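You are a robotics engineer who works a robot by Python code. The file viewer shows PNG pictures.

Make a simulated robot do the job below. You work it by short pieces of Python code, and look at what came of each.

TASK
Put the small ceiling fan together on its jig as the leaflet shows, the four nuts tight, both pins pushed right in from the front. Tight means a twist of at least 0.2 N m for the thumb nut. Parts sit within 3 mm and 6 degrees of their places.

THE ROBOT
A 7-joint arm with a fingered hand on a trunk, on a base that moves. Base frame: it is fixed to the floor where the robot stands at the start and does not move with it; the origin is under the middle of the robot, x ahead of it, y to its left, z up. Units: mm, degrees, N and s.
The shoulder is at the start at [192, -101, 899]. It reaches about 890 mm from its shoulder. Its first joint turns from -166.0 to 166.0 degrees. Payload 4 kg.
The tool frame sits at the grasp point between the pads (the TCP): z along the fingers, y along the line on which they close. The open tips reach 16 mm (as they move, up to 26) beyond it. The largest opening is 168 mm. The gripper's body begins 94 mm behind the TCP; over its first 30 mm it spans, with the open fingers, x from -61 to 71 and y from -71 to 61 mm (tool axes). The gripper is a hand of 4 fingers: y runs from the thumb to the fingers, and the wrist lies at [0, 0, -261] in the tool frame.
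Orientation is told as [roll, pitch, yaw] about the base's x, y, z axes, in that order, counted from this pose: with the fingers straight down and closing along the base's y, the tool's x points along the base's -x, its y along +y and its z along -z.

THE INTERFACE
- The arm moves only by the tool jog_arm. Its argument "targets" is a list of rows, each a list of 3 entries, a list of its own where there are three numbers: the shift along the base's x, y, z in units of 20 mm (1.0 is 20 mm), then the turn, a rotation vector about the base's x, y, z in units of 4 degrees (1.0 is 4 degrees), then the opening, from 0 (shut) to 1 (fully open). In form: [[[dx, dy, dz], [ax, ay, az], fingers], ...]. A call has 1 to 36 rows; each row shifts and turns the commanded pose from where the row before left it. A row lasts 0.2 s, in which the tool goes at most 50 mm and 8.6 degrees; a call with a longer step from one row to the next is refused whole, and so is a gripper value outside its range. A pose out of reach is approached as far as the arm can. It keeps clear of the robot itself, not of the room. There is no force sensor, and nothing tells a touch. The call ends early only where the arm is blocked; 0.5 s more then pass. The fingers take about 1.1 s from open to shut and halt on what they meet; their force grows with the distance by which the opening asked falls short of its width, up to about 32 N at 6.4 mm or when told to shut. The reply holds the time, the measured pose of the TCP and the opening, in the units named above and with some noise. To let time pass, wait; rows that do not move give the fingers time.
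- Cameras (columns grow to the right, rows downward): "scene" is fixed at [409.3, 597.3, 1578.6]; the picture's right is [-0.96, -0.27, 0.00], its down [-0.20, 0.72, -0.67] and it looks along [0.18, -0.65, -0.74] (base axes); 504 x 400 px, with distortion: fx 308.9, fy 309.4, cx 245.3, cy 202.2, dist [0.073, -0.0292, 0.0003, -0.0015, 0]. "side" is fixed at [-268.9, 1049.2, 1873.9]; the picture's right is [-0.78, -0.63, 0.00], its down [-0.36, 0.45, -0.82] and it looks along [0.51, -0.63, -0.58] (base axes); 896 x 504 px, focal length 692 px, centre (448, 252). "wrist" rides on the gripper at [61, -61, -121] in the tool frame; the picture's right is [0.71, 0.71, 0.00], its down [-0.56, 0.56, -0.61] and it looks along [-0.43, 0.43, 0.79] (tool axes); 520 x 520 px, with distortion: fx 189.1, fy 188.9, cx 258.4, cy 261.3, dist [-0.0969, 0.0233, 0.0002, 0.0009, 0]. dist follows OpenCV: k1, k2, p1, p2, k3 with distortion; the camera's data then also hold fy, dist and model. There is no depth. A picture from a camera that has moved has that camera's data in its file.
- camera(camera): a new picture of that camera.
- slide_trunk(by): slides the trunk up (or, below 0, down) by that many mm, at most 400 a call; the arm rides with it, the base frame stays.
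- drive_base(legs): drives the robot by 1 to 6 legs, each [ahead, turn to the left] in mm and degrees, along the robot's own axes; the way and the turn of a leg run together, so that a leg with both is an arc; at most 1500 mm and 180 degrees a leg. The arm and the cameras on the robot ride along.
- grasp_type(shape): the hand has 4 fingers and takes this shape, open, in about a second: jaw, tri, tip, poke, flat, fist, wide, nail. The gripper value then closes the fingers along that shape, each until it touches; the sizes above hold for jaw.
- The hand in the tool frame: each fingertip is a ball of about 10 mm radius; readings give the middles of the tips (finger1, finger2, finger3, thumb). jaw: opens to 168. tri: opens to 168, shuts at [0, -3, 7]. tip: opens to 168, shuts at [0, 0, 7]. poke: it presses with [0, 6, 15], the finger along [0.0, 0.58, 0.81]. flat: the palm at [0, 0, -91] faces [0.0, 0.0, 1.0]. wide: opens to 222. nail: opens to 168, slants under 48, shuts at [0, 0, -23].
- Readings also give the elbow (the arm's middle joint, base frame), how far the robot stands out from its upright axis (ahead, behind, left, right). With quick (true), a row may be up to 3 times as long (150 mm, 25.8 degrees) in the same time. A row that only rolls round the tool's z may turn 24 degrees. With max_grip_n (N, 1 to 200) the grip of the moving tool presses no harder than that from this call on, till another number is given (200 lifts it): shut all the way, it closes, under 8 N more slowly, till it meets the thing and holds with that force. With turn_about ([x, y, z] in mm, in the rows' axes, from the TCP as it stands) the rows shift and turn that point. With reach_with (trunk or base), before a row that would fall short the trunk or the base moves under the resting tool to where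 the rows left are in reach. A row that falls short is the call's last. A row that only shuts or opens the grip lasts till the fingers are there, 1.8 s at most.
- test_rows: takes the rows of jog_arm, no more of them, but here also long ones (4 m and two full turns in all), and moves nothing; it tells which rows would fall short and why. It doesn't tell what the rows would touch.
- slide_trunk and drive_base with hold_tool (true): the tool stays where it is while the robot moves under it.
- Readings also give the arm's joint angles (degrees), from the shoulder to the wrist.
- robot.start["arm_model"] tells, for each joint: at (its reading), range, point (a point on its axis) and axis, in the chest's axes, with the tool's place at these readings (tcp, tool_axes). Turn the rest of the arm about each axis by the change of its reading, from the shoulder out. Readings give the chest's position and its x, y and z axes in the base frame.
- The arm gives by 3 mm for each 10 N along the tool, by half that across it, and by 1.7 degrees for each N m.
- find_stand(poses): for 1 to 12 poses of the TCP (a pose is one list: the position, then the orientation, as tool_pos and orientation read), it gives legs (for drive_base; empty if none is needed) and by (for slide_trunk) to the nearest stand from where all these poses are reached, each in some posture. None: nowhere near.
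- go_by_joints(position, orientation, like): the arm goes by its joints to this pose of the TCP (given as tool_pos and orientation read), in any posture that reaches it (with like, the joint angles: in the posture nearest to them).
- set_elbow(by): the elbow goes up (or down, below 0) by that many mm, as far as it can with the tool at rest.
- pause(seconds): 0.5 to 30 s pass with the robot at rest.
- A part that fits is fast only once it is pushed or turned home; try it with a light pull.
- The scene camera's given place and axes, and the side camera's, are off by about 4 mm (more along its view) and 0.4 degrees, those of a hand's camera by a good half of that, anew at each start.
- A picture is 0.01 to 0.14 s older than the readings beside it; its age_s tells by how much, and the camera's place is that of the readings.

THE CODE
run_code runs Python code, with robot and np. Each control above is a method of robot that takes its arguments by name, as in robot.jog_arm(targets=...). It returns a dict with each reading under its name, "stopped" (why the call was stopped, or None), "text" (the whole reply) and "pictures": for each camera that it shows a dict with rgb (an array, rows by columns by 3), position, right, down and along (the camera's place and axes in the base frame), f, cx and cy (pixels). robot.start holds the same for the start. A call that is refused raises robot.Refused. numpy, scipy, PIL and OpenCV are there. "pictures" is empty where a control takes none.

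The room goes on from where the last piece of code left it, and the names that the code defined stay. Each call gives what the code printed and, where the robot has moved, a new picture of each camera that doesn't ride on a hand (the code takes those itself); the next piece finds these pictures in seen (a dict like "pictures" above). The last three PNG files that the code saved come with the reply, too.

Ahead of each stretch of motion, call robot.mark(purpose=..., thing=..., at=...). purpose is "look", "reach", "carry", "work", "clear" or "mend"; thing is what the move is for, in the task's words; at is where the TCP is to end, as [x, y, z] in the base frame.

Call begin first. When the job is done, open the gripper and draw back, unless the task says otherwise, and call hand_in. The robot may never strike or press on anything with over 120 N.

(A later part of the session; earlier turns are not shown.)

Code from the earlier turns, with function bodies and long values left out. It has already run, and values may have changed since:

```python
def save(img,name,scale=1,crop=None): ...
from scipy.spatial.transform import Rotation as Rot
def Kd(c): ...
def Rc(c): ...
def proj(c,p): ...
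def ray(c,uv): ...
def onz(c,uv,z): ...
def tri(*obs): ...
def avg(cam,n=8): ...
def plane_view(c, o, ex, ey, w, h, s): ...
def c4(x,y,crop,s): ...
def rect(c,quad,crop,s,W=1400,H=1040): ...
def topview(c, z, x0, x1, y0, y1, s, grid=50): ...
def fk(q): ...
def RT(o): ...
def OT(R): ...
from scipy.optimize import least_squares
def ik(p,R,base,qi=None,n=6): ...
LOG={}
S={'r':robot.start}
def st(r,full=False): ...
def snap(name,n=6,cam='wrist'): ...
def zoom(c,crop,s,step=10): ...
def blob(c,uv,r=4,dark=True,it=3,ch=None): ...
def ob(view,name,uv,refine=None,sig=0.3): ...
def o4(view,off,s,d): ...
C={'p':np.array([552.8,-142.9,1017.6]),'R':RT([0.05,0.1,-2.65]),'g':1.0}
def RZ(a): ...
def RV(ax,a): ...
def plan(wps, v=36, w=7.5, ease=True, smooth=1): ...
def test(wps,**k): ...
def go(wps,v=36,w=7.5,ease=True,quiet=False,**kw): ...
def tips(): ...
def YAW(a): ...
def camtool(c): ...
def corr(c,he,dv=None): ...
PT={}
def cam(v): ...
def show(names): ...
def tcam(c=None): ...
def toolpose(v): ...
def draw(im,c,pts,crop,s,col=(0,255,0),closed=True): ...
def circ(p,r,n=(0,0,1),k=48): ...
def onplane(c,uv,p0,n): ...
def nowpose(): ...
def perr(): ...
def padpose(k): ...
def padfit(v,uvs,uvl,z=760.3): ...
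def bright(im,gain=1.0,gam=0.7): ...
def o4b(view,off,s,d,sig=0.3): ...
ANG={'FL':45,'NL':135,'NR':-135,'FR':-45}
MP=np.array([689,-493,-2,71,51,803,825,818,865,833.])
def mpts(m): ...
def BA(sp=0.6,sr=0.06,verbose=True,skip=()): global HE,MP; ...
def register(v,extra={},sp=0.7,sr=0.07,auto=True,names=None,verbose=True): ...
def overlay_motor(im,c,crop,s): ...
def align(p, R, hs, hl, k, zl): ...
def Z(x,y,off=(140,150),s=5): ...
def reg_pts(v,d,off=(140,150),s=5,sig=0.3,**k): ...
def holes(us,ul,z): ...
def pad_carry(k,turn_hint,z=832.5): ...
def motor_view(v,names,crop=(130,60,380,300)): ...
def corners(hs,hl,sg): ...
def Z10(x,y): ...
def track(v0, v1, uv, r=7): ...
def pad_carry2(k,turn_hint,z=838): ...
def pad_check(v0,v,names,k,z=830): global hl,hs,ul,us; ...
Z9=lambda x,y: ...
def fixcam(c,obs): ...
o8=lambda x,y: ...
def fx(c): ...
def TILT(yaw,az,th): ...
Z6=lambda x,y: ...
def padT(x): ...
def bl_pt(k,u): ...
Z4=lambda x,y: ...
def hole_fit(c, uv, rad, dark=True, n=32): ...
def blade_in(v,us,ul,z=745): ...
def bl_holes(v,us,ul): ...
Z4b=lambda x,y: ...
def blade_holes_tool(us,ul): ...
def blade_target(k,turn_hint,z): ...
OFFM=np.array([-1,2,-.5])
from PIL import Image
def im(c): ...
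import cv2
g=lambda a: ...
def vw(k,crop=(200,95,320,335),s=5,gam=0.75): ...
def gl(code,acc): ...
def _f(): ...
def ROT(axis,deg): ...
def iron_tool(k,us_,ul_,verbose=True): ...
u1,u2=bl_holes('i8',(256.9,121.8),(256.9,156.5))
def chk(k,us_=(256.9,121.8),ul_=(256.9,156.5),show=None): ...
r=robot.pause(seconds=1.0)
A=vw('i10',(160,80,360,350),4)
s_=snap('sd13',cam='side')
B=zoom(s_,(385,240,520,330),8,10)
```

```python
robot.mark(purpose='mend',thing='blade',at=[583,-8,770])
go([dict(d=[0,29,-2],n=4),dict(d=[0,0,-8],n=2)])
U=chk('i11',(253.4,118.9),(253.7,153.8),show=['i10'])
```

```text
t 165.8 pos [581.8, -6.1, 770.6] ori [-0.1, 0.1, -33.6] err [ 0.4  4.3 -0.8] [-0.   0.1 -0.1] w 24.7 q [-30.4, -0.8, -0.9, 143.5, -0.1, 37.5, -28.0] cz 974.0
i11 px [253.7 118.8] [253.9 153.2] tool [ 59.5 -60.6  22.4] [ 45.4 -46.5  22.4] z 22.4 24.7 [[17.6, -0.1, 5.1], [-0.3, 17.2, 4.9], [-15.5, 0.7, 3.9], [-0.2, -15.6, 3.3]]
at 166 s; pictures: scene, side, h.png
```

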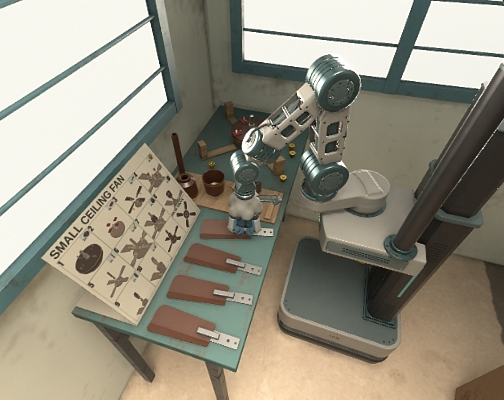

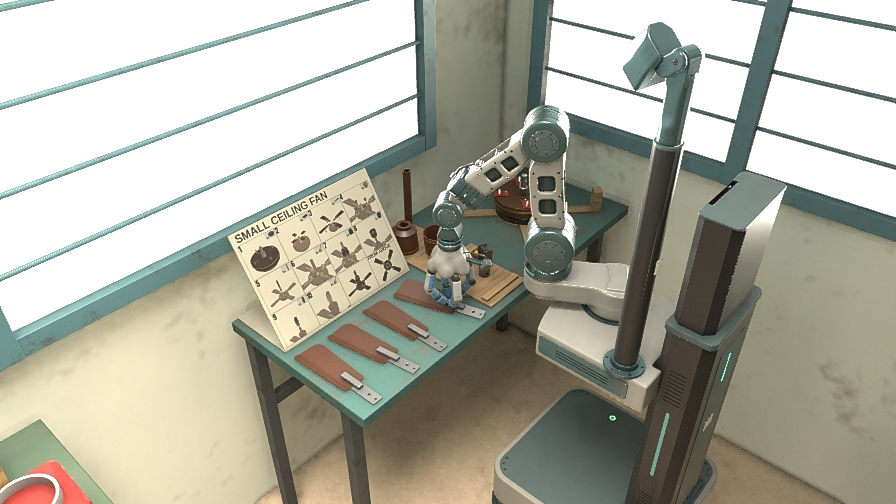

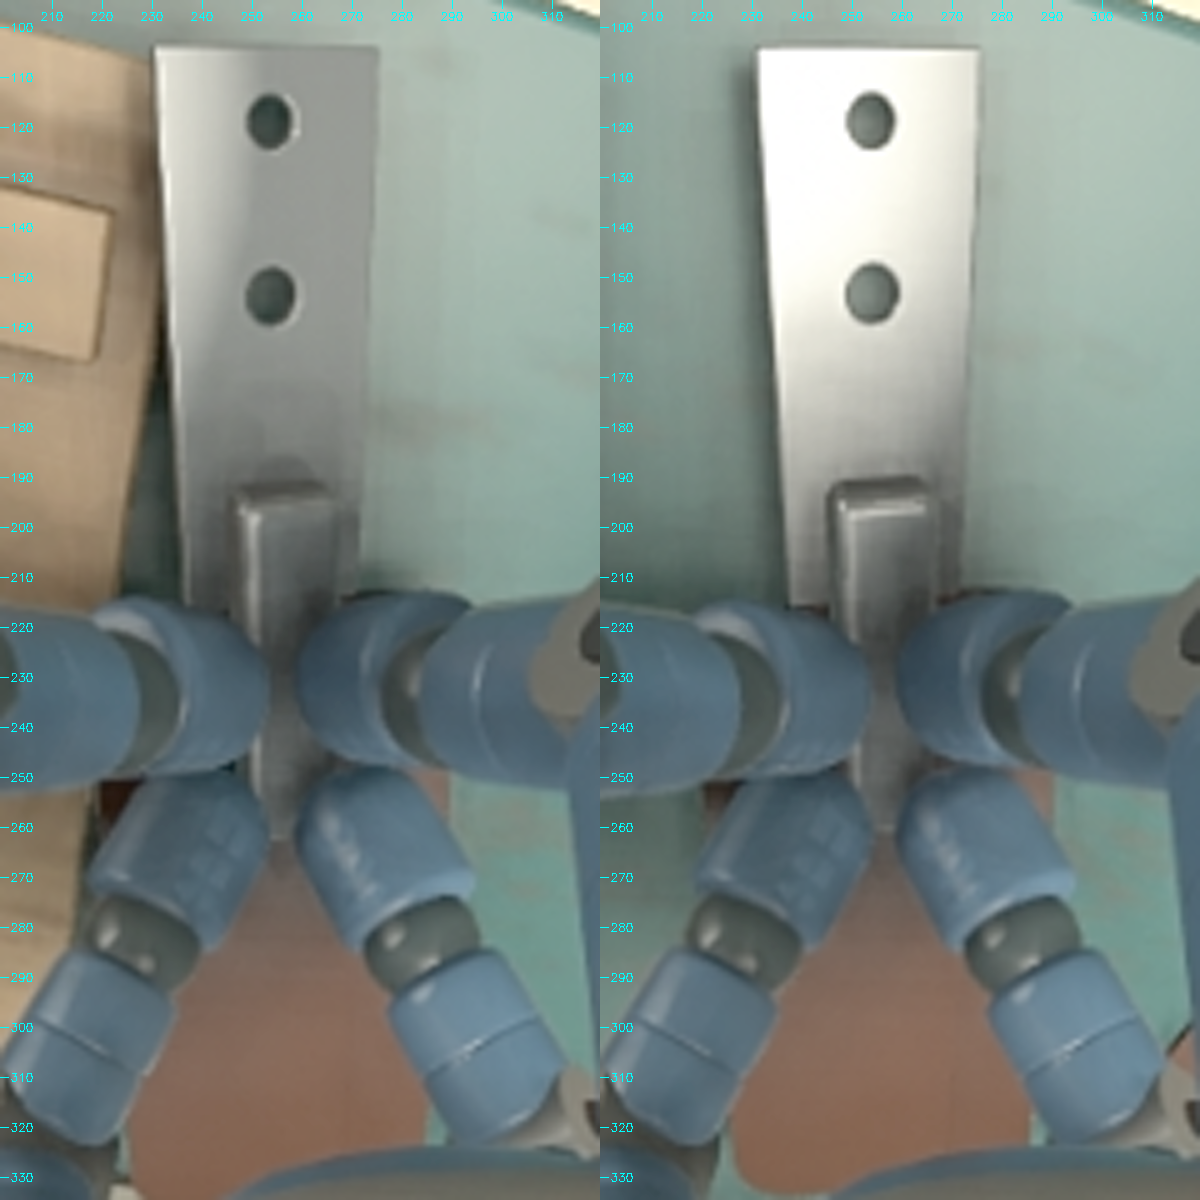

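```python
robot.mark(purpose='mend',thing='blade',at=[575,-9,792])
go([dict(d=[0,0,-3],n=1),dict(g=40,n=2),dict(d=[0,0,14],g=50,n=2),dict(d=[-7.3,-1.5,10],R=YAW(-78.5),g=120,n=6)],ease=False,max_grip_n=7.5)
r=robot.grasp_type(shape='tip'); S['r']=r; C['g']=1.0; print(r['text'])
snap('j1',n=8); Image.fromarray(vw('j1',(60,60,460,400),3)).save('h.png'); print(toolpose('j1')[0])
```

```text
t 169.0 pos [573.3, -8.5, 792.4] ori [0.2, 0.0, -78.6] err [-0.8  3.4  0. ] [ 0.  -0.2 -0.1] w 120.4 q [-37.7, 11.0, -6.5, 143.7, -0.1, 42.6, 12.6] cz 974.0
time_s: 169.9
tool_pos: [573.3, -8.4, 792.4]
orientation: [0.2, 0.1, -78.3]
grip_width: 168.2
shape: tip
fingertips: [[122.0, 0.5, -10.8], [0.3, 94.6, 7.0], [-123.2, 0.3, -11.8], [-0.5, -94.1, 6.6]]
joint angles: [-37.6, 10.9, -6.5, 143.7, -0.1, 42.6, 12.3]
elbow: [372.2, -100.6, 1239.1]
trunk travel left (down, up): [-459.0, 131.0]
robot x, y, heading: [168.5, -192.3, -2.7]
stands out: [500.0, 255.0, 338.0, 267.0]
chest position: [169.3, -192.5, 974.0]
chest axes: [[0.9989, -0.0468, 0.0], [0.0468, 0.9989, -0.0001], [0.0, 0.0001, 1.0]]
[573.2  -9.  792.9]
at 170 s; pictures: scene, side, h.png
```

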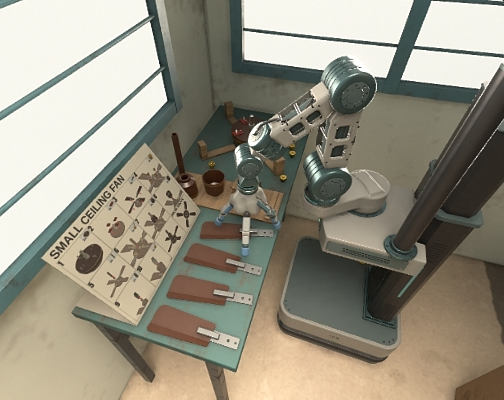

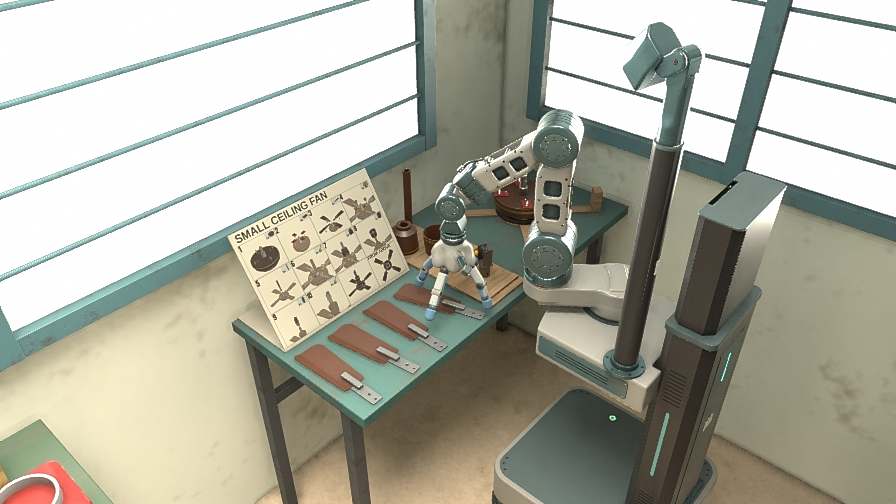

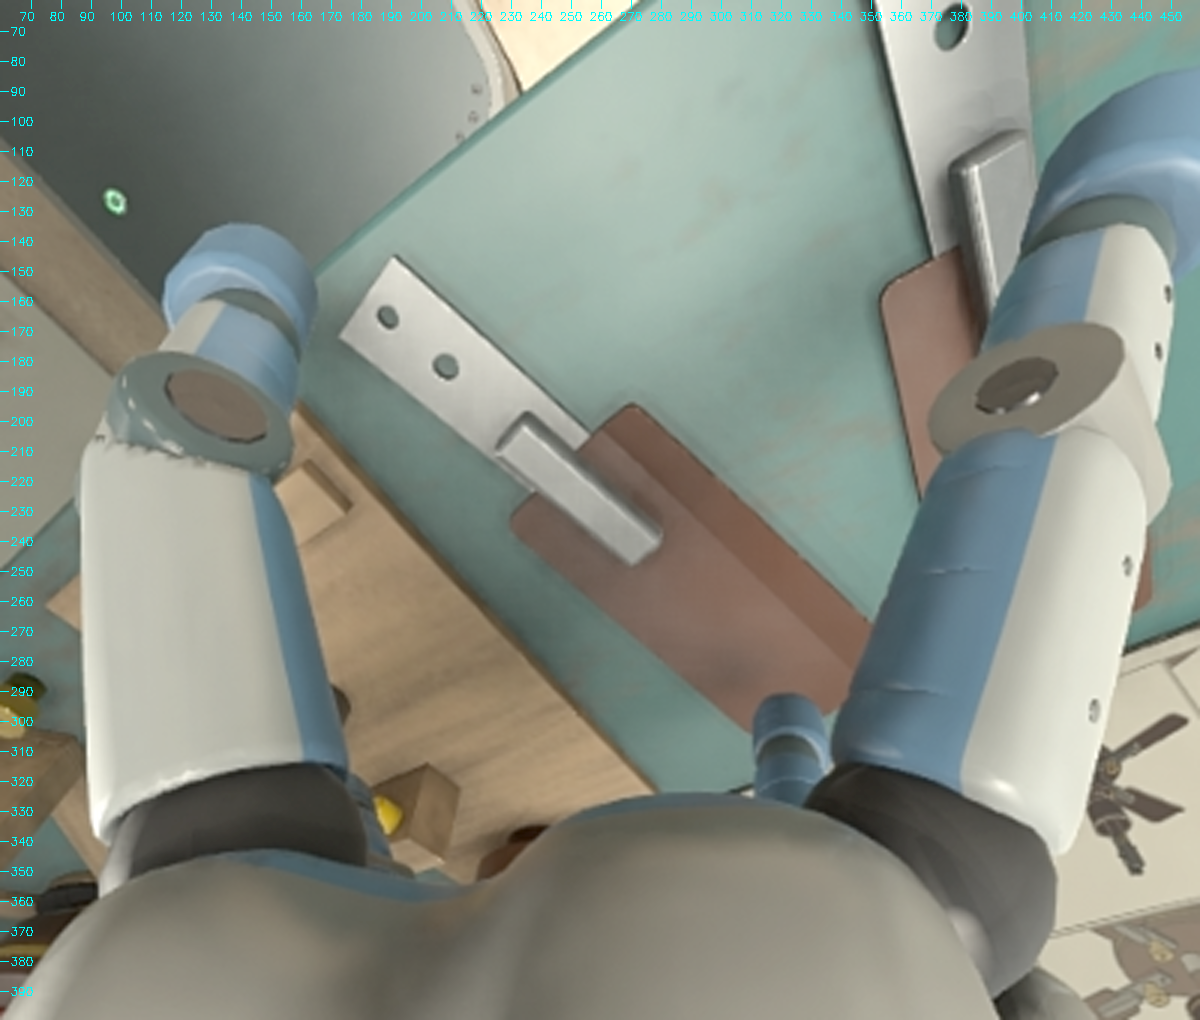

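```python
def _f():
    c=cam('j1')
    u1,u2=bl_holes('j1',(188.8,165.2),(208,181.6)); print(u1,u2, blade_holes_tool(u1,u2))
    for z in (744,745):
        a,b=onz(c,u1,z),onz(c,u2,z); print(z,a,b,np.linalg.norm(a-b),np.degrees(np.arctan2(*(b-a)[[1,0]])))
    Image.fromarray(vw('j1',(165,135,295,255),9)).save('h.png')
_f()
```

```text
[188.9 165.3] [208.2 181.7] ((array([ -1.6, -77.1,  48.2]), array([ -1.3, -57.1,  48.2])), np.float64(48.24810335545815))
744 [498.2 -26.3 744. ] [517.8 -21.9 744. ] 20.04180638745484 12.461144757908635
745 [498.2 -25.9 745. ] [517.7 -21.6 745. ] 19.923388479742933 12.461144757908633
at 170 s; pictures: h.png
```

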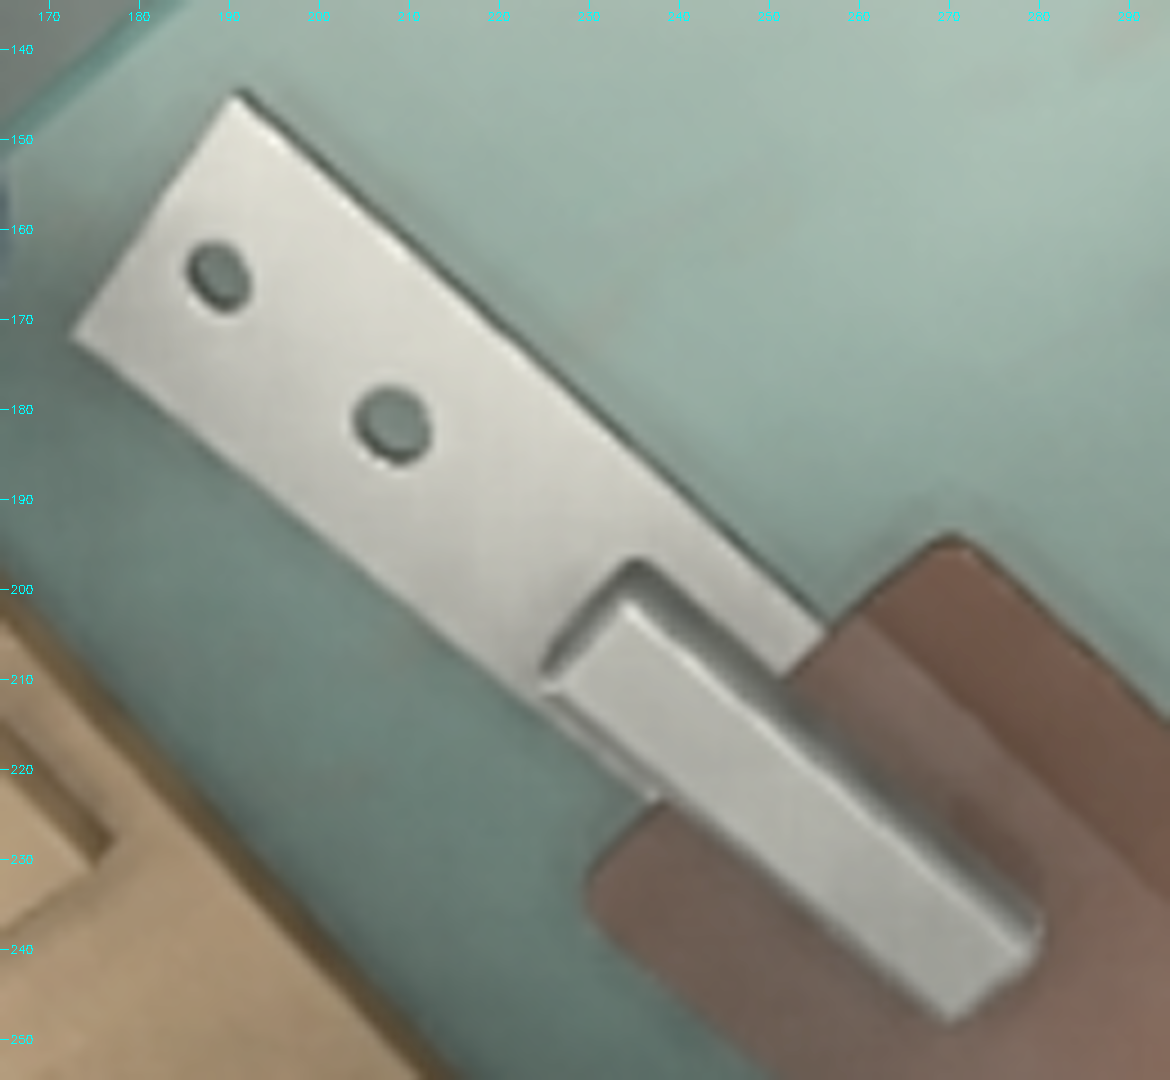

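```python
def _f():
    c=cam('j1'); Zf=lambda x,y:(165+x/9-.5,135+y/9-.5)
    o=onz(c,(208.2,181.7),744.3)
    P={n:onz(c,Zf(*xy),744.3) for n,xy in dict(rootL=(235,94),rootR=(70,335),jL=(824,634),jR=(655,802),ribNLb=(636,558),ribNRb=(538,668)).items()}
    e=(P['jL']+P['jR']-P['rootL']-P['rootR']); e/=np.linalg.norm(e); l=np.array([-e[1],e[0],0]); print('angle',np.degrees(np.arctan2(e[1],e[0])),o)
    f=lambda Q:np.array([(Q-o)@e,(Q-o)@l])
    for n in P: print(n,f(P[n]))
    for z in (750,751,752,753,754,755):
        print(z,[f(onz(c,Zf(*xy),z)) for xy in [(627,600),(545,688),(1036,952),(950,1024)]])
_f()
```

```text
angle 12.626812158586475 [517.7 -21.8 744.3]
rootL [-27.4  13.9]
rootR [-27.8 -14.1]
jL [44.9 13.3]
jR [ 44.8 -13.4]
ribNLb [25.7  6. ]
ribNRb [ 25.8 -10. ]
750 [array([26.9,  4.1]), array([26.8, -8.8]), array([86.2,  4.6]), array([86.3, -9. ])]
751 [array([26.7,  4.4]), array([26.6, -8.4]), array([85.7,  4.9]), array([85.8, -8.5])]
752 [array([26.5,  4.8]), array([26.4, -7.9]), array([85.2,  5.3]), array([85.3, -8.1])]
753 [array([26.4,  5.1]), array([26.3, -7.5]), array([84.6,  5.6]), array([84.7, -7.6])]
754 [array([26.2,  5.5]), array([26.1, -7.1]), array([84.1,  6. ]), array([84.2, -7.2])]
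755 [array([26. ,  5.8]), array([25.9, -6.6]), array([83.6,  6.3]), array([83.7, -6.8])]
at 170 s; pictures: none, as the robot has not moved
```

```python
robot.mark(purpose='mend',thing='blade',at=[571.4,-9.8,762.5])
go([dict(d=[-1.8,-0.8,-10],R=YAW(-77.4),g=74,n=5),dict(d=[0,0,-4],n=3),dict(d=[0,0,-15.5],n=4)],max_grip_n=12)
def pred(k,ztool,u=55,lat=0):
    T=tcam(); return [np.array(proj(T,np.array([lat,-u+du,ztool]))).ravel() for du in (-20,0)]
a_,b_=pred('x',19); print(a_,b_)
snap('j2',n=6); print(LOG['j2']['read']['fingertips'])
Image.fromarray(vw('j2',(130,110,350,310),5)).save('h.png')
```

```text
t 172.9 pos [572.7, -9.7, 761.5] ori [-0.1, 0.0, -77.3] err [ 0.4  3.  -1.4] [-0.   0.1  0.1] w 73.0 q [-37.1, 10.4, -0.7, 145.8, -0.1, 34.9, 11.3] cz 974.0
[180.3 174. ] [203.  193.1]
[[123.9, -0.1, -13.0], [0.5, 47.0, 7.1], [-123.2, -0.1, -12.8], [-0.2, -46.0, 6.8]]
at 173 s; pictures: scene, side, h.png
```

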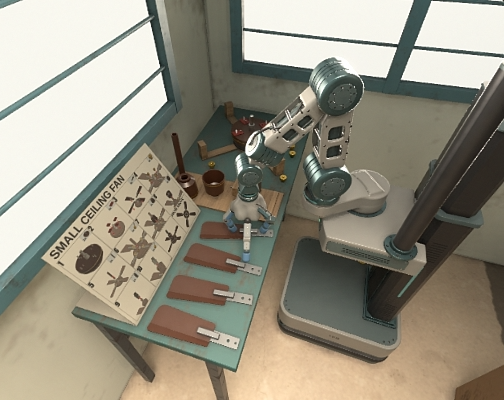

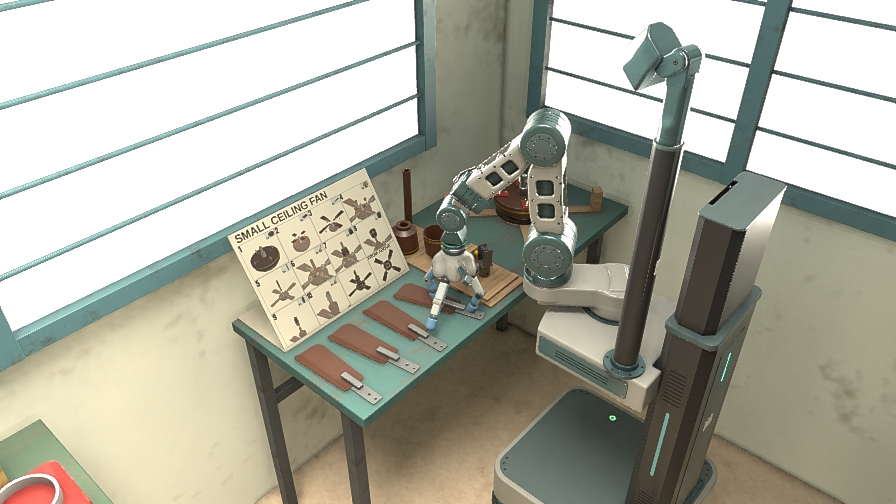

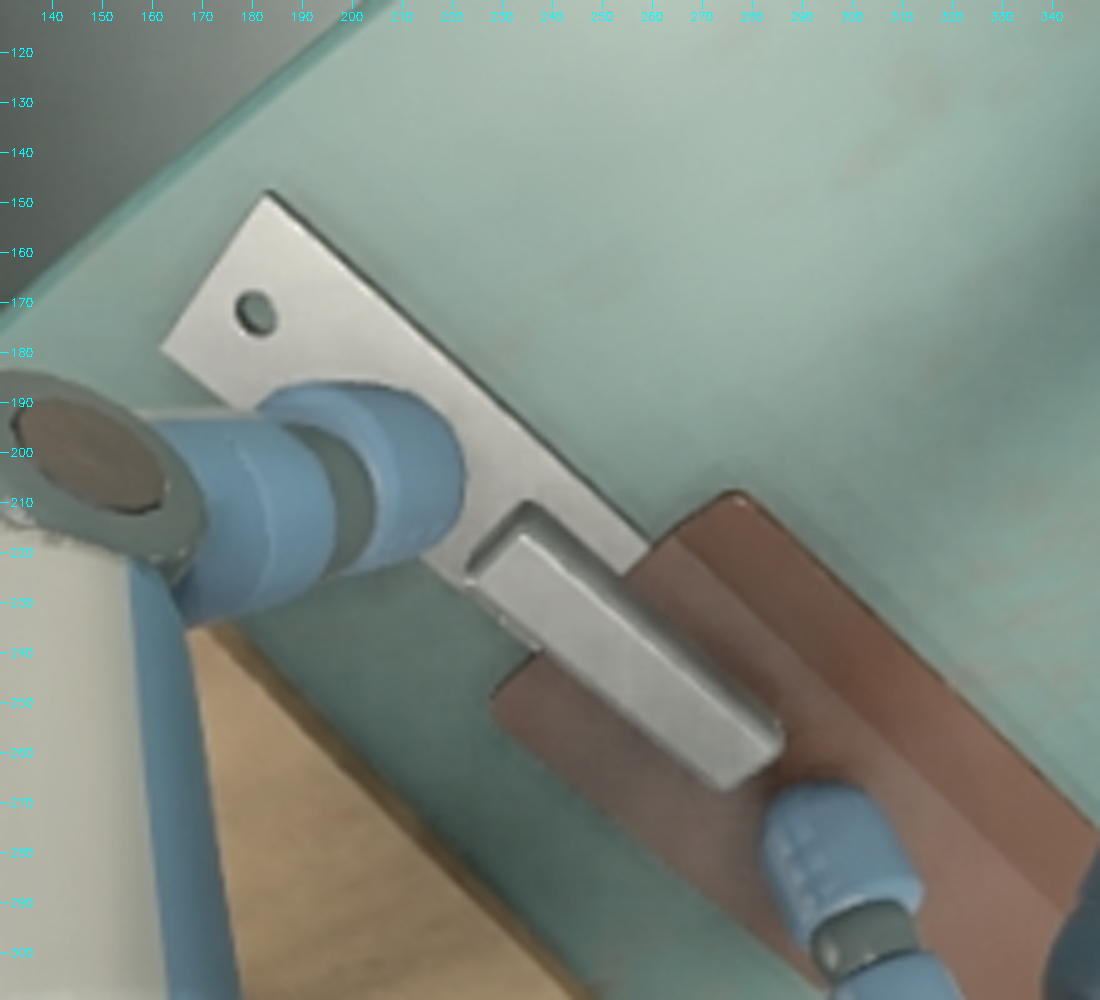

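```python
from scipy.ndimage import map_coordinates, gaussian_filter
def projm(c,P):
    P=np.atleast_2d(P)-np.asarray(c['position']); X=np.c_[P@c['right'],P@c['down'],P@c['along']]
    K=np.array([[c['f'],0,c['cx']],[0,c.get('fy',c['f']),c['cy']],[0,0,1.]])
    return cv2.projectPoints(X.reshape(-1,1,3),np.zeros(3),np.zeros(3),K,np.array(c.get('dist',[0,0,0,0,0]),float))[0].reshape(-1,2)
print(projm(tcam(),np.array([0,-75,19.])),proj(tcam(),np.array([0,-75,19.])))
def seg(a,b,n): return np.linspace(a,b,n)
def ring(c0,r,n=16): t=np.linspace(0,2*np.pi,n,endpoint=False); return np.c_[c0[0]+r*np.cos(t),c0[1]+r*np.sin(t),np.full(n,c0[2])], np.c_[-np.sin(t),np.cos(t),0*t]
def edges_from(segs):
    P=[];T=[];N=[]
    for name,(a,b,n) in segs.items():
        a,b=np.array(a,float),np.array(b,float); P.append(seg(a,b,n)); T.append(np.tile((b-a)/np.linalg.norm(b-a),(n,1))); N+= [name]*n
    return np.vstack(P),np.vstack(T),np.array(N)
def find_edges(img,uv,nrm,L=2.5):
    s=np.arange(-L-1,L+1.01,0.125); out=[];stren=[]
    tg=np.c_[-nrm[:,1],nrm[:,0]]
    prof=0
    for o in (-0.7,0,0.7):
        xy=uv[:,None,:]+s[None,:,None]*nrm[:,None,:]+o*tg[:,None,:]
        prof=prof+np.stack([map_coordinates(img[...,ch],[xy[...,1],xy[...,0]],order=3,prefilter=False) for ch in range(3)],-1)/3
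    gm=np.linalg.norm(prof[:,8:]-prof[:,:-8],axis=-1); ss=s[4:-4]
    gm=gm*np.exp(-ss**2/(2*(1.5*L)**2))
    i=gm.argmax(1); return ss[i],gm.max(1)
from scipy.ndimage import spline_filter
def prep(rgb): 
    a=np.asarray(rgb,float); return np.stack([spline_filter(a[...,ch],3) for ch in range(3)],-1)
def fit_edges(c,img,P,T,x0,frame,Ls=(4,2.5,1.5,1.2),free=(0,1,2,3,4,5),w=None,prior=None):
    x=np.array(x0,float); free=list(free)
    for L in Ls:
        W=frame(x,P); uv=projm(c,W); t=projm(c,frame(x,P+0.5*T))-uv; t/=np.linalg.norm(t,axis=1)[:,None]; nr=np.c_[-t[:,1],t[:,0]]
        d,sg=find_edges(img,uv,nr,L); tgt_=uv+d[:,None]*nr; ww=np.clip(sg/15,0,1)*(1 if w is None else w)
        def res(y):
            xx=x.copy(); xx[free]=y; r=((projm(c,frame(xx,P))-tgt_)*nr).sum(1)*ww
            return r if prior is None else np.r_[r,(xx-prior[0])/prior[1]*0.15]
        o=least_squares(res,x[free],loss='soft_l1',f_scale=0.2); x[free]=o.x
    return x,((tgt_-projm(c,frame(x,P)))*nr).sum(1),sg,nr
# blade frame (u out, l left, h up) -> tool frame: u=+y, l=+x, h=-z
BT=np.array([[0,1,0],[1,0,0],[0,0,-1.]])
def bframe(x,P):  # x: large hole in tool frame (3), rotvec deg in blade axes (roll,pitch,yaw)
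    return (BT@Rot.from_rotvec(np.radians(x[3:6])).as_matrix()@np.atleast_2d(P).T).T+x[:3]
def tool_cam(k): c=dict(tcam()); c['rgb']=LOG[k]['rgb']; return c
SEG={'root':((-27.6,-12,0),(-27.6,12,0),8),'ironL':((-26,13.8,0),(42,13.8,0),20),'ironR':((-26,-13.8,0),(-16,-13.8,0),5),
 'junc':((45,9.5,0),(45,17,0),3),'bR':((52,-30.3,0),(100,-33,0),12),'fold':((50,18.3,0),(150,21,0),16),'flap':((52,31,4.5),(150,38,4.5),16),'ribR':((50,-7.2,9.7),(82,-7.2,9.7),8),'ribF':((84.2,-5,9.7),(84.2,4,9.7),4)}
def showfit(k,x,P,crop=(130,110,350,310),s=5):
    a=vw(k,crop,s).copy()
    for q in projm(tcam(),bframe(x,P)): cv2.circle(a,(int(round((q[0]+.5-crop[0])*s)),int(round((q[1]+.5-crop[1])*s))),1,(255,255,0),-1)
    return a
def _f():
    global BP,BTn,BN
    # reference: j1, blade flat on the table
    p_,R_=toolpose('j1'); e=np.array([np.cos(np.radians(12.6)),np.sin(np.radians(12.6)),0]); l=np.array([-e[1],e[0],0])
    Rb=R_.T@np.c_[e,l,[0,0,1]]; x=np.r_[R_.T@(np.array([517.7,-21.8,744.3])-p_),np.degrees(Rot.from_matrix(BT.T@Rb).as_rotvec())]
    P,T,N=edges_from(SEG); Ph,Th=ring((-20,0,0),3.0,12); P=np.vstack([P,Ph]);T=np.vstack([T,Th]);N=np.r_[N,['small']*12]
    c=tool_cam('j1'); img=prep(c['rgb'])
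    for it in range(2):
        uv=projm(c,bframe(x,P)); t=projm(c,bframe(x,P+0.5*T))-uv; t/=np.linalg.norm(t,axis=1)[:,None]; nr=np.c_[-t[:,1],t[:,0]]
        d,sg=find_edges(img,uv,nr,2.5 if it==0 else 1.2)
        side=np.cross(T,[0,0,1.]); gain=((projm(c,bframe(x,P+side))-uv)*nr).sum(1)
        for n in set(N):
            m=N==n; dd=d[m]/gain[m]
            if n=='small': fit=np.full(m.sum(),np.median(dd))
            elif m.sum()>8: ii=np.arange(m.sum()); fit=np.polyval(least_squares(lambda q:np.polyval(q,ii)-dd,[0,0],loss='soft_l1',f_scale=.1).x,ii)
            else: fit=np.full(m.sum(),np.median(dd))
            P[m]+=side[m]*fit[:,None]
            if it==1: print(n,P[m][0],P[m][-1],np.round(np.std(dd-fit),2),np.round(sg[m].mean()))
    BP,BTn,BN=P,T,N; print(x)
    A=showfit('j1',x,P)
    c=tool_cam('j2'); x2,r,sg,nr=fit_edges(c,prep(c['rgb']),P,T,[0,-56,18,0,0,0],bframe); print(np.round(x2,2),np.round(np.std(r),2))
    Image.fromarray(np.hstack([A[:,:],showfit('j2',x2,P)])).save('h.png')
_f()
```

```text
[[180.3 174. ]] [[180.3 174. ]]
fold [50.  17.5  0. ] [150.1  17.2   0. ] 0.09 19.0
bR [ 52.  -30.6   0. ] [100.  -33.8   0. ] 0.16 14.0
ribF [84.1 -5.   9.7] [84.1  4.   9.7] 0.23 53.0
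ironL [-26.   13.8   0. ] [42.  13.6  0. ] 0.05 165.0
flap [51.9 31.8  4.5] [150.1  36.3   4.5] 0.08 58.0
ironR [-26.  -13.8   0. ] [-16.  -13.8   0. ] 0.05 87.0
ribR [50.  -6.5  9.7] [82.  -6.5  9.7] 0.12 57.0
small [-17.   0.   0.] [-17.4  -1.5   0. ] 0.11 136.0
root [-27.6 -12.    0. ] [-27.6  12.    0. ] 0.08 93.0
junc [44.8  9.5  0. ] [44.8 17.   0. ] 0.1 81.0
[ -1.3 -57.1  48.4  -0.    0.2   0.9]
[  1.8 -55.2  17.8   0.2  -0.2  -0.2] 0.16
at 173 s; pictures: none, as the robot has not moved
```

```python
XB=np.array([1.8,-55.2,17.8,0,0,0.])
def bchk(k,x0=None,show=True,n=6,Ls=(4,2.5,1.5,1.2),skip=()):
    global XB
    if k not in LOG: snap(k,n=n)
    m=~np.isin(BN,skip)
    c=tool_cam(k); x,r,sg,nr=fit_edges(c,prep(c['rgb']),BP[m],BTn[m],XB if x0 is None else x0,bframe,Ls=Ls); XB=x
    rd=LOG[k]['read']; print(k,'blade in tool',[round(float(a),2) for a in x],'rms %.2f'%np.std(r),'w',rd['grip_width'],rd['fingertips'])
    if show: Image.fromarray(showfit(k,x,BP[m],(100,100,400,340),4)).save('h.png')
    return x
go([dict(d=C['R'][:,0]*1.5,n=2),dict(g=0,n=1),dict(g=0,n=2)],ease=False,max_grip_n=10)
x=bchk('j3')
```

```text
t 174.7 pos [571.6, -8.7, 760.7] ori [0.0, 0.1, -77.3] err [-0.4  2.5 -2.2] [0.1 0.  0.1] w 57.0 q [-37.3, 10.4, -0.7, 145.9, -0.1, 34.7, 11.5] cz 974.0
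j3 blade in tool [0.71, -54.18, 17.33, -0.22, 0.64, -0.58] rms 0.16 w 57.0 [[110.2, 0.1, -1.9], [0.2, 38.0, 7.7], [-109.9, -0.1, -2.3], [-0.2, -37.3, 5.3]]
at 175 s; pictures: scene, side, h.png
```

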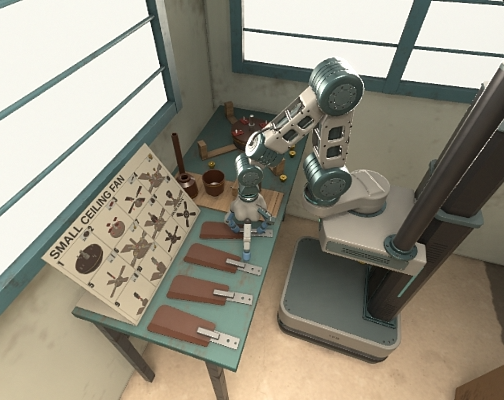

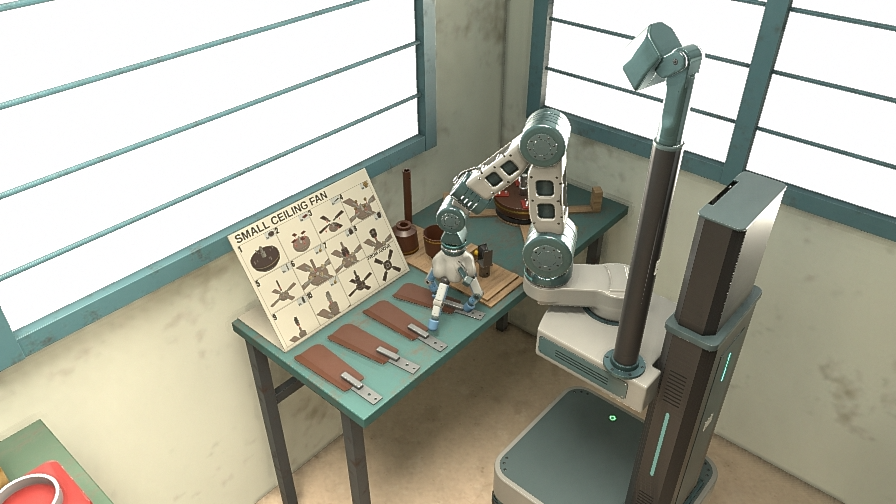

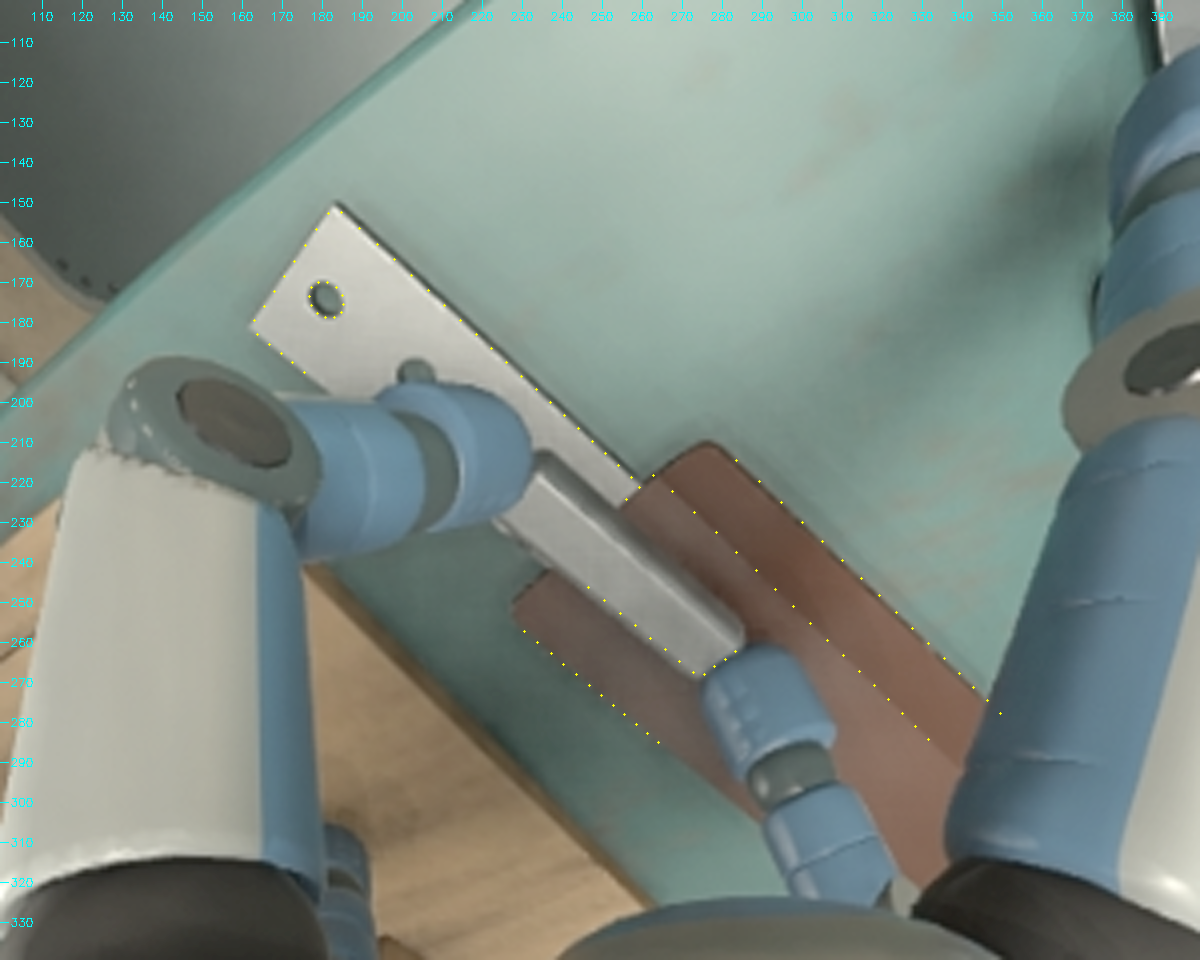

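```python
robot.mark(purpose='carry',thing='blade',at=[778,-586,850])
go([dict(d=[0,0,20],n=3)],ease=False)
x=bchk('j4',skip=('ribF',))
```

```text
t 175.8 pos [572.6, -6.8, 783.8] ori [0.0, 0.1, -77.3] err [0.6 4.4 0.9] [0.1 0.  0.1] w 57.2 q [-37.4, 10.4, -4.5, 144.3, -0.1, 40.1, 11.7] cz 974.0
j4 blade in tool [0.91, -54.06, 16.57, 0.41, 1.32, -0.58] rms 0.21 w 57.2 [[97.9, -0.2, 5.3], [0.2, 38.0, 7.7], [-98.0, -0.1, 4.7], [-0.2, -37.3, 5.3]]
at 176 s; pictures: scene, side, h.png
```

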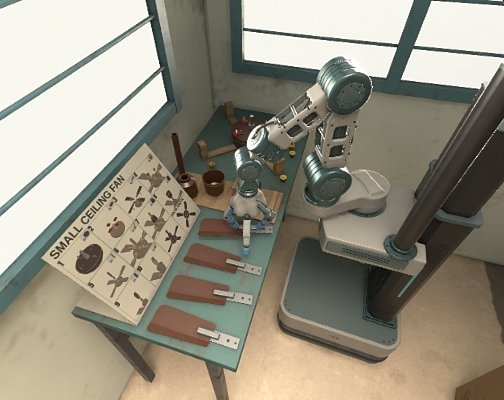

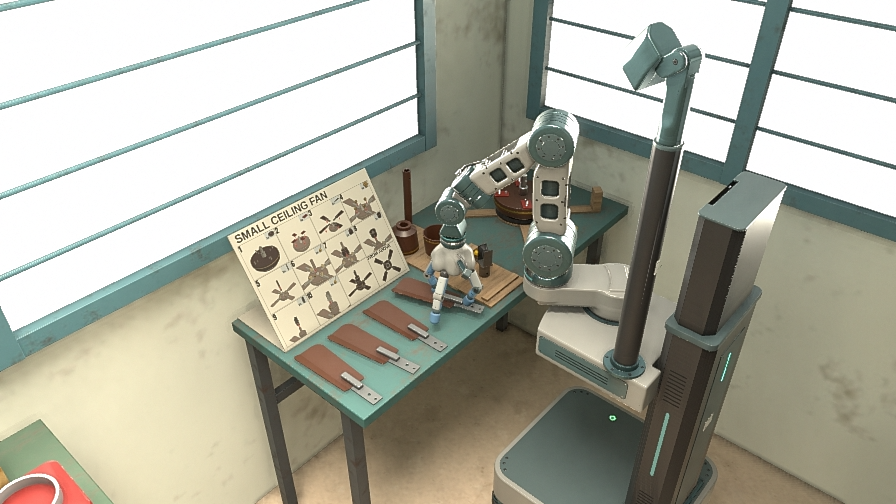

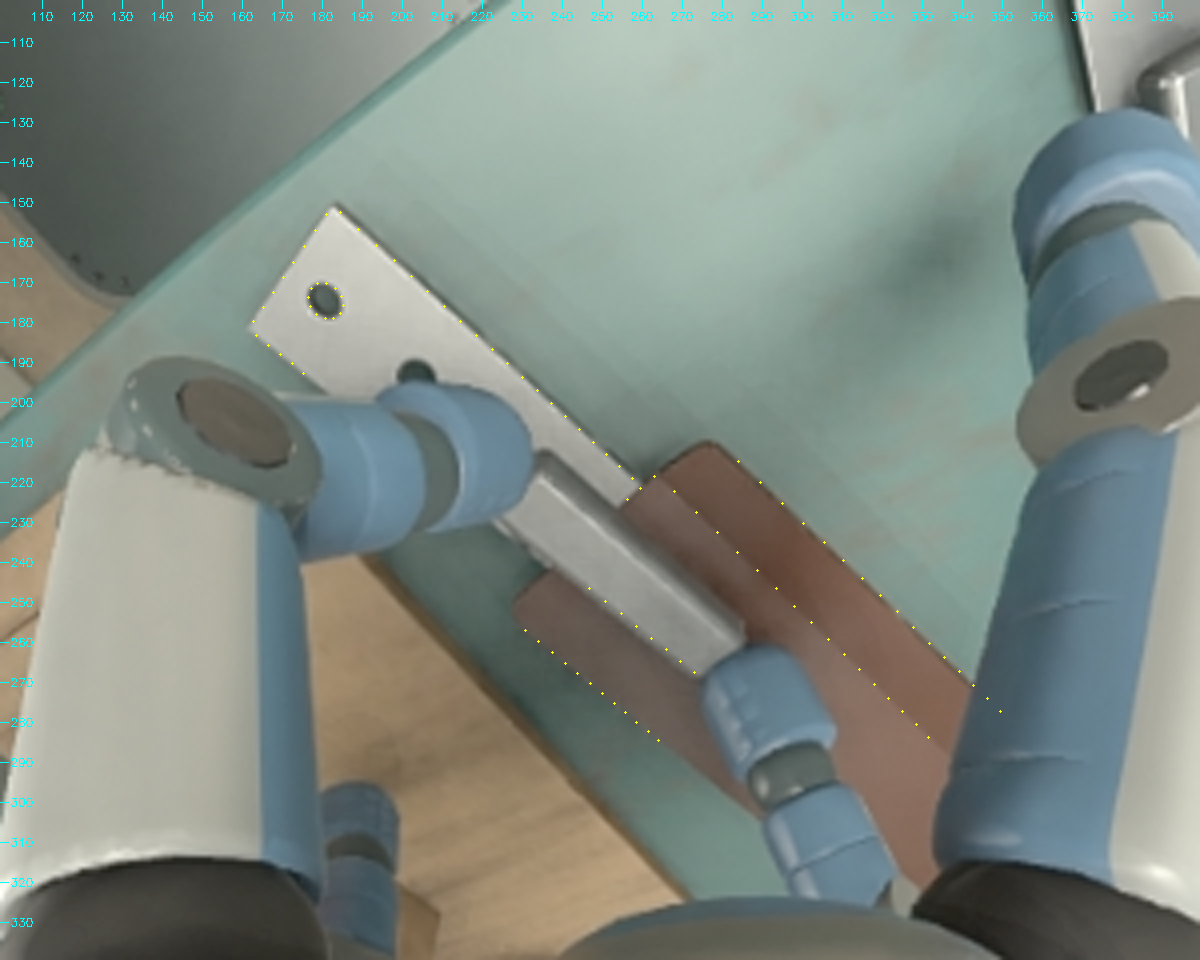

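```python
def bpose(k,x,z,dl=0,du=0):
    """tool pose that puts the blade (in-hand pose x) level with its large hole over stud k, iron top at z"""
    a=np.radians(ANG[k]+MP[2]); e=np.array([np.cos(a),np.sin(a),0]); l=np.array([-e[1],e[0],0])
    Rw=np.c_[e,l,[0,0,1]]; Rt=Rw@(BT@Rot.from_rotvec(np.radians(x[3:6])).as_matrix()).T
    h=np.r_[PT['s'+k][:2],z]+dl*l+du*e
    return h-Rt@x[:3],Rt
pT,RTt=bpose('FR',XB,836); print(pT,OT(RTt))
pc=pT-OFFM
WP=[dict(p=[573,-18,868],v=30),dict(p=[590,-72,903],turn=-4),dict(p=[pc[0]-10,pc[1]+28,901],R=RTt),dict(p=pc,v=20)]
test(WP)
```

```text
[ 776.8 -585.4  853.8] [   1.3   -0.4 -136.3]
23 every row is in reach
fingertips at the last pose, as now bent (base frame): [[849.0, -517.0, 849.0], [805.0, -612.0, 848.0], [708.0, -652.0, 850.0], [753.0, -558.0, 848.0]]
at 176 s; pictures: scene, side
```

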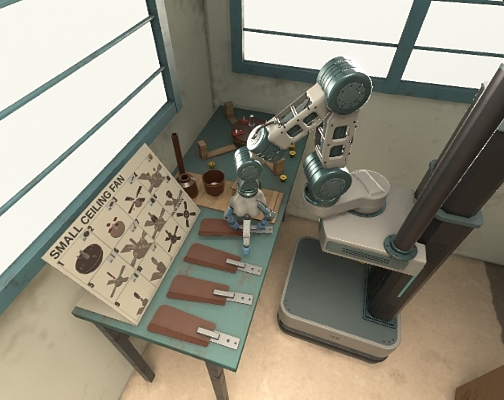

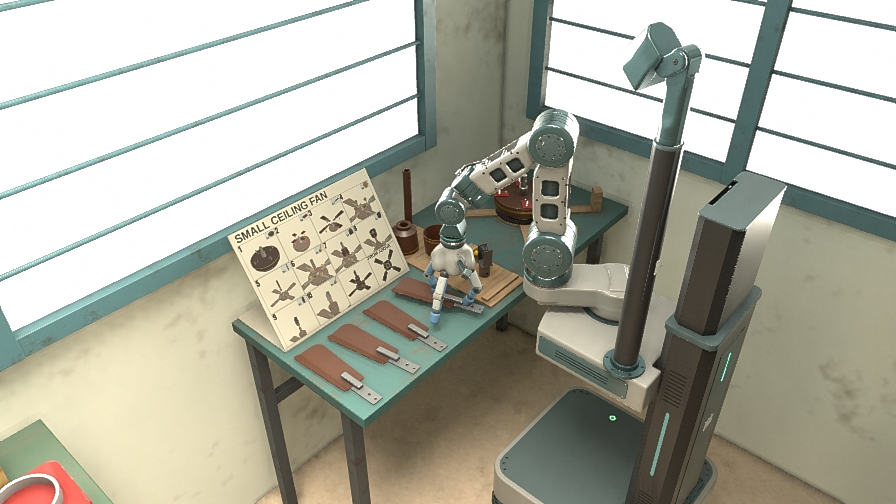

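```python
robot.mark(purpose='carry',thing='blade',at=[776.8,-585.4,832])
go(WP[:2],v=30)
x0_=XB.copy(); x=bchk('j5',skip=('ribF',))
if np.abs(x-x0_)[:3].max()<1.2 and np.abs(x-x0_)[3:].max()<2:
    go(WP[2:],v=32)
    x=bchk('j6',skip=('ribF',))
    Image.fromarray(vw('j6',(0,0,520,400),2)).save('w.png')
```

```text
t 177.7 pos [590.8, -67.3, 902.5] ori [-0.1, -0.1, -81.3] err [ 0.8  4.7 -0.5] [-0.1  0.1  0.1] w 57.2 q [-29.2, 12.1, -20.9, 131.7, 0.2, 69.3, 5.4] cz 974.0
j5 blade in tool [0.8, -54.04, 16.51, -0.01, 1.81, -0.6] rms 0.20 w 57.2 [[97.9, -0.2, 5.3], [0.2, 38.0, 7.7], [-98.0, -0.1, 4.7], [-0.2, -37.3, 5.3]]
t 182.2 pos [778.3, -583.1, 854.4] ori [1.4, -0.1, -136.0] err [0.5 4.3 0.1] [ 0.2 -0.3  0.3] w 0.0 q [20.9, 14.7, 46.8, 52.8, 2.2, 79.1, 5.5] cz 974.2
j6 blade in tool [-5.39, -53.46, 27.28, 8.59, -2.94, 3.35] rms 0.81 w 0.0 [[124.8, 0.1, -13.2], [-0.1, 8.3, 7.5], [-124.0, 0.3, -13.2], [0.7, -8.0, 6.8]]
at 182 s; pictures: scene, side, h.png, w.png
```

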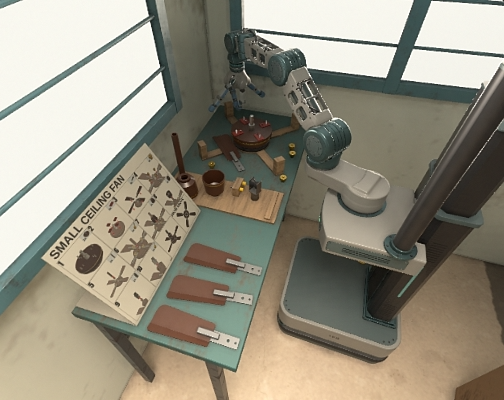

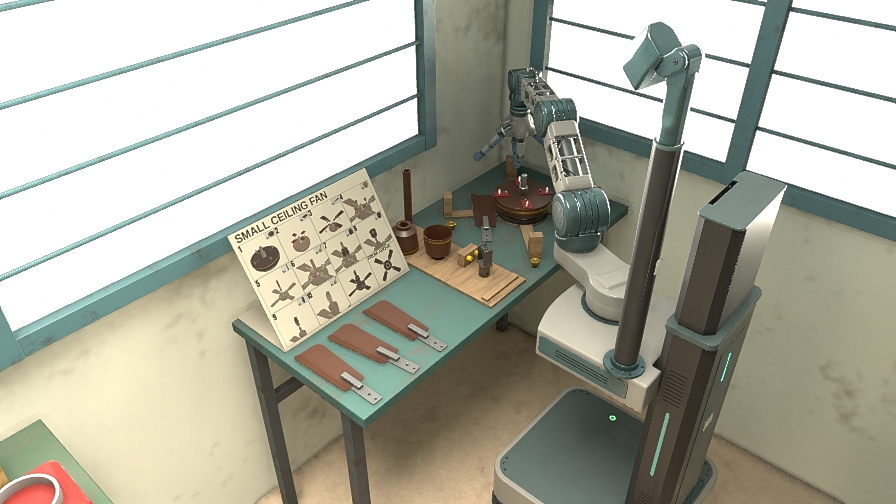

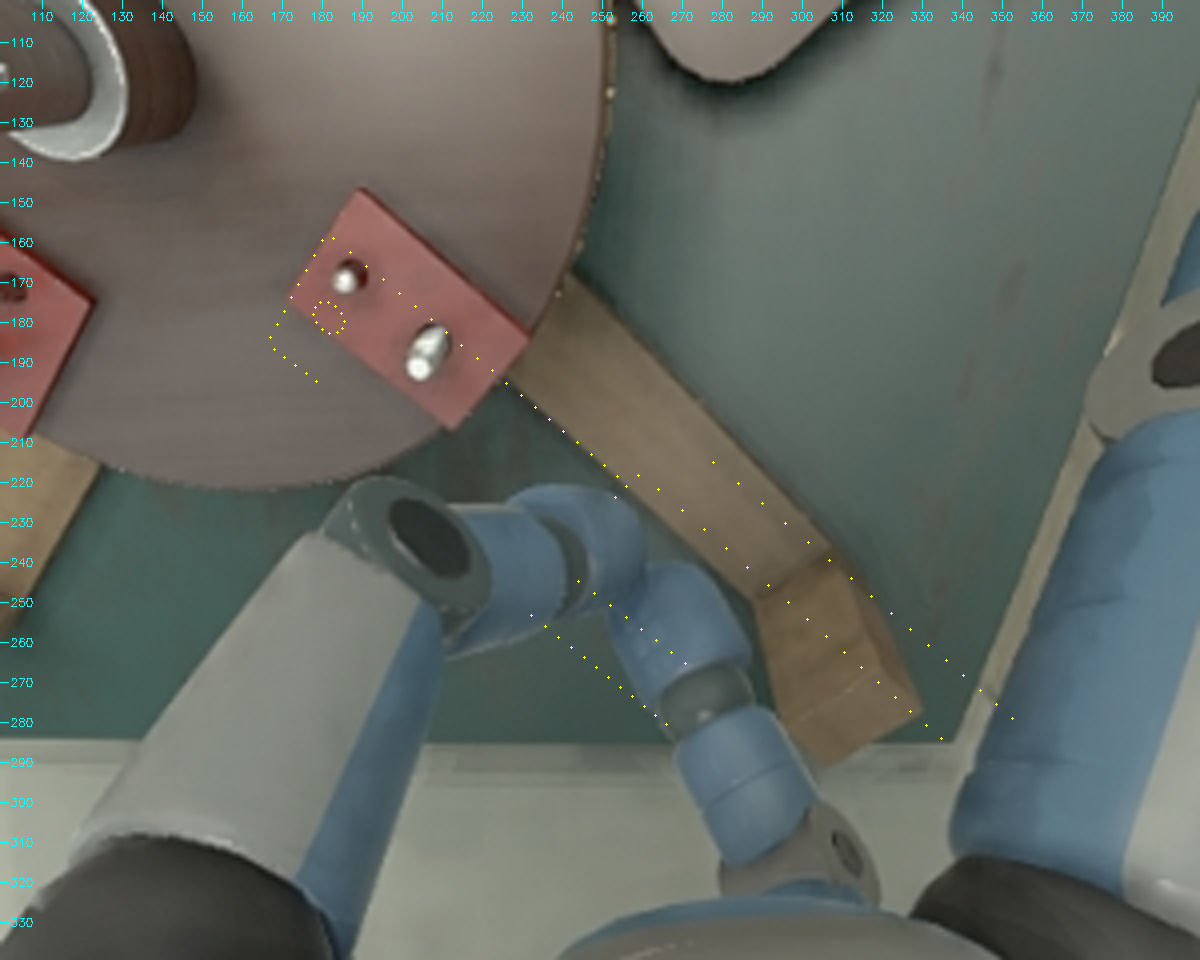

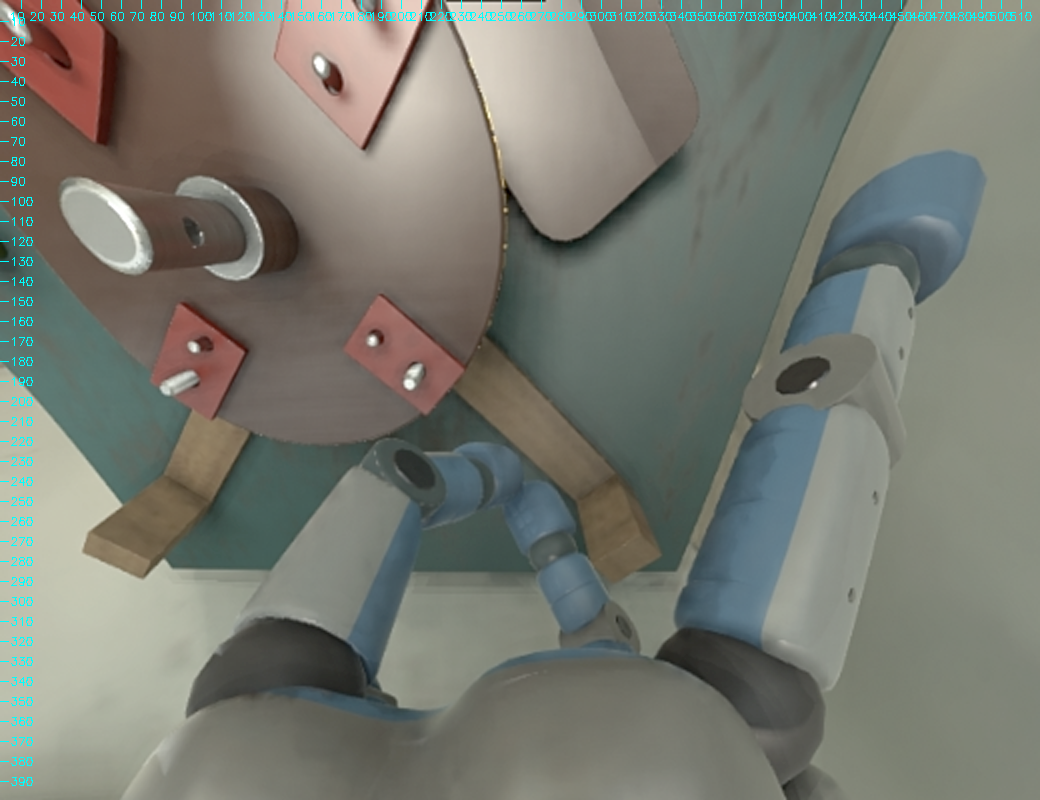

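```python
s_=snap('sd14',n=12,cam='side'); c_=snap('sc14',n=12,cam='scene')
g_=lambda a,gm=0.7:(255*(a/255.)**gm).astype('uint8')
A=g_(zoom(s_,(390,160,570,300),6,10)); A0=g_(zoom(LOG['sd12'],(390,160,570,300),6,10))
Image.fromarray(A).save('s.png')
B=g_(zoom(c_,(160,90,320,230),7,10)); Image.fromarray(B).save('c.png')
Image.fromarray(g_(zoom(LOG['sc11'],(160,90,320,230),7,10))).save('c0.png')
```

```text
at 182 s; pictures: s.png, c.png, c0.png
```

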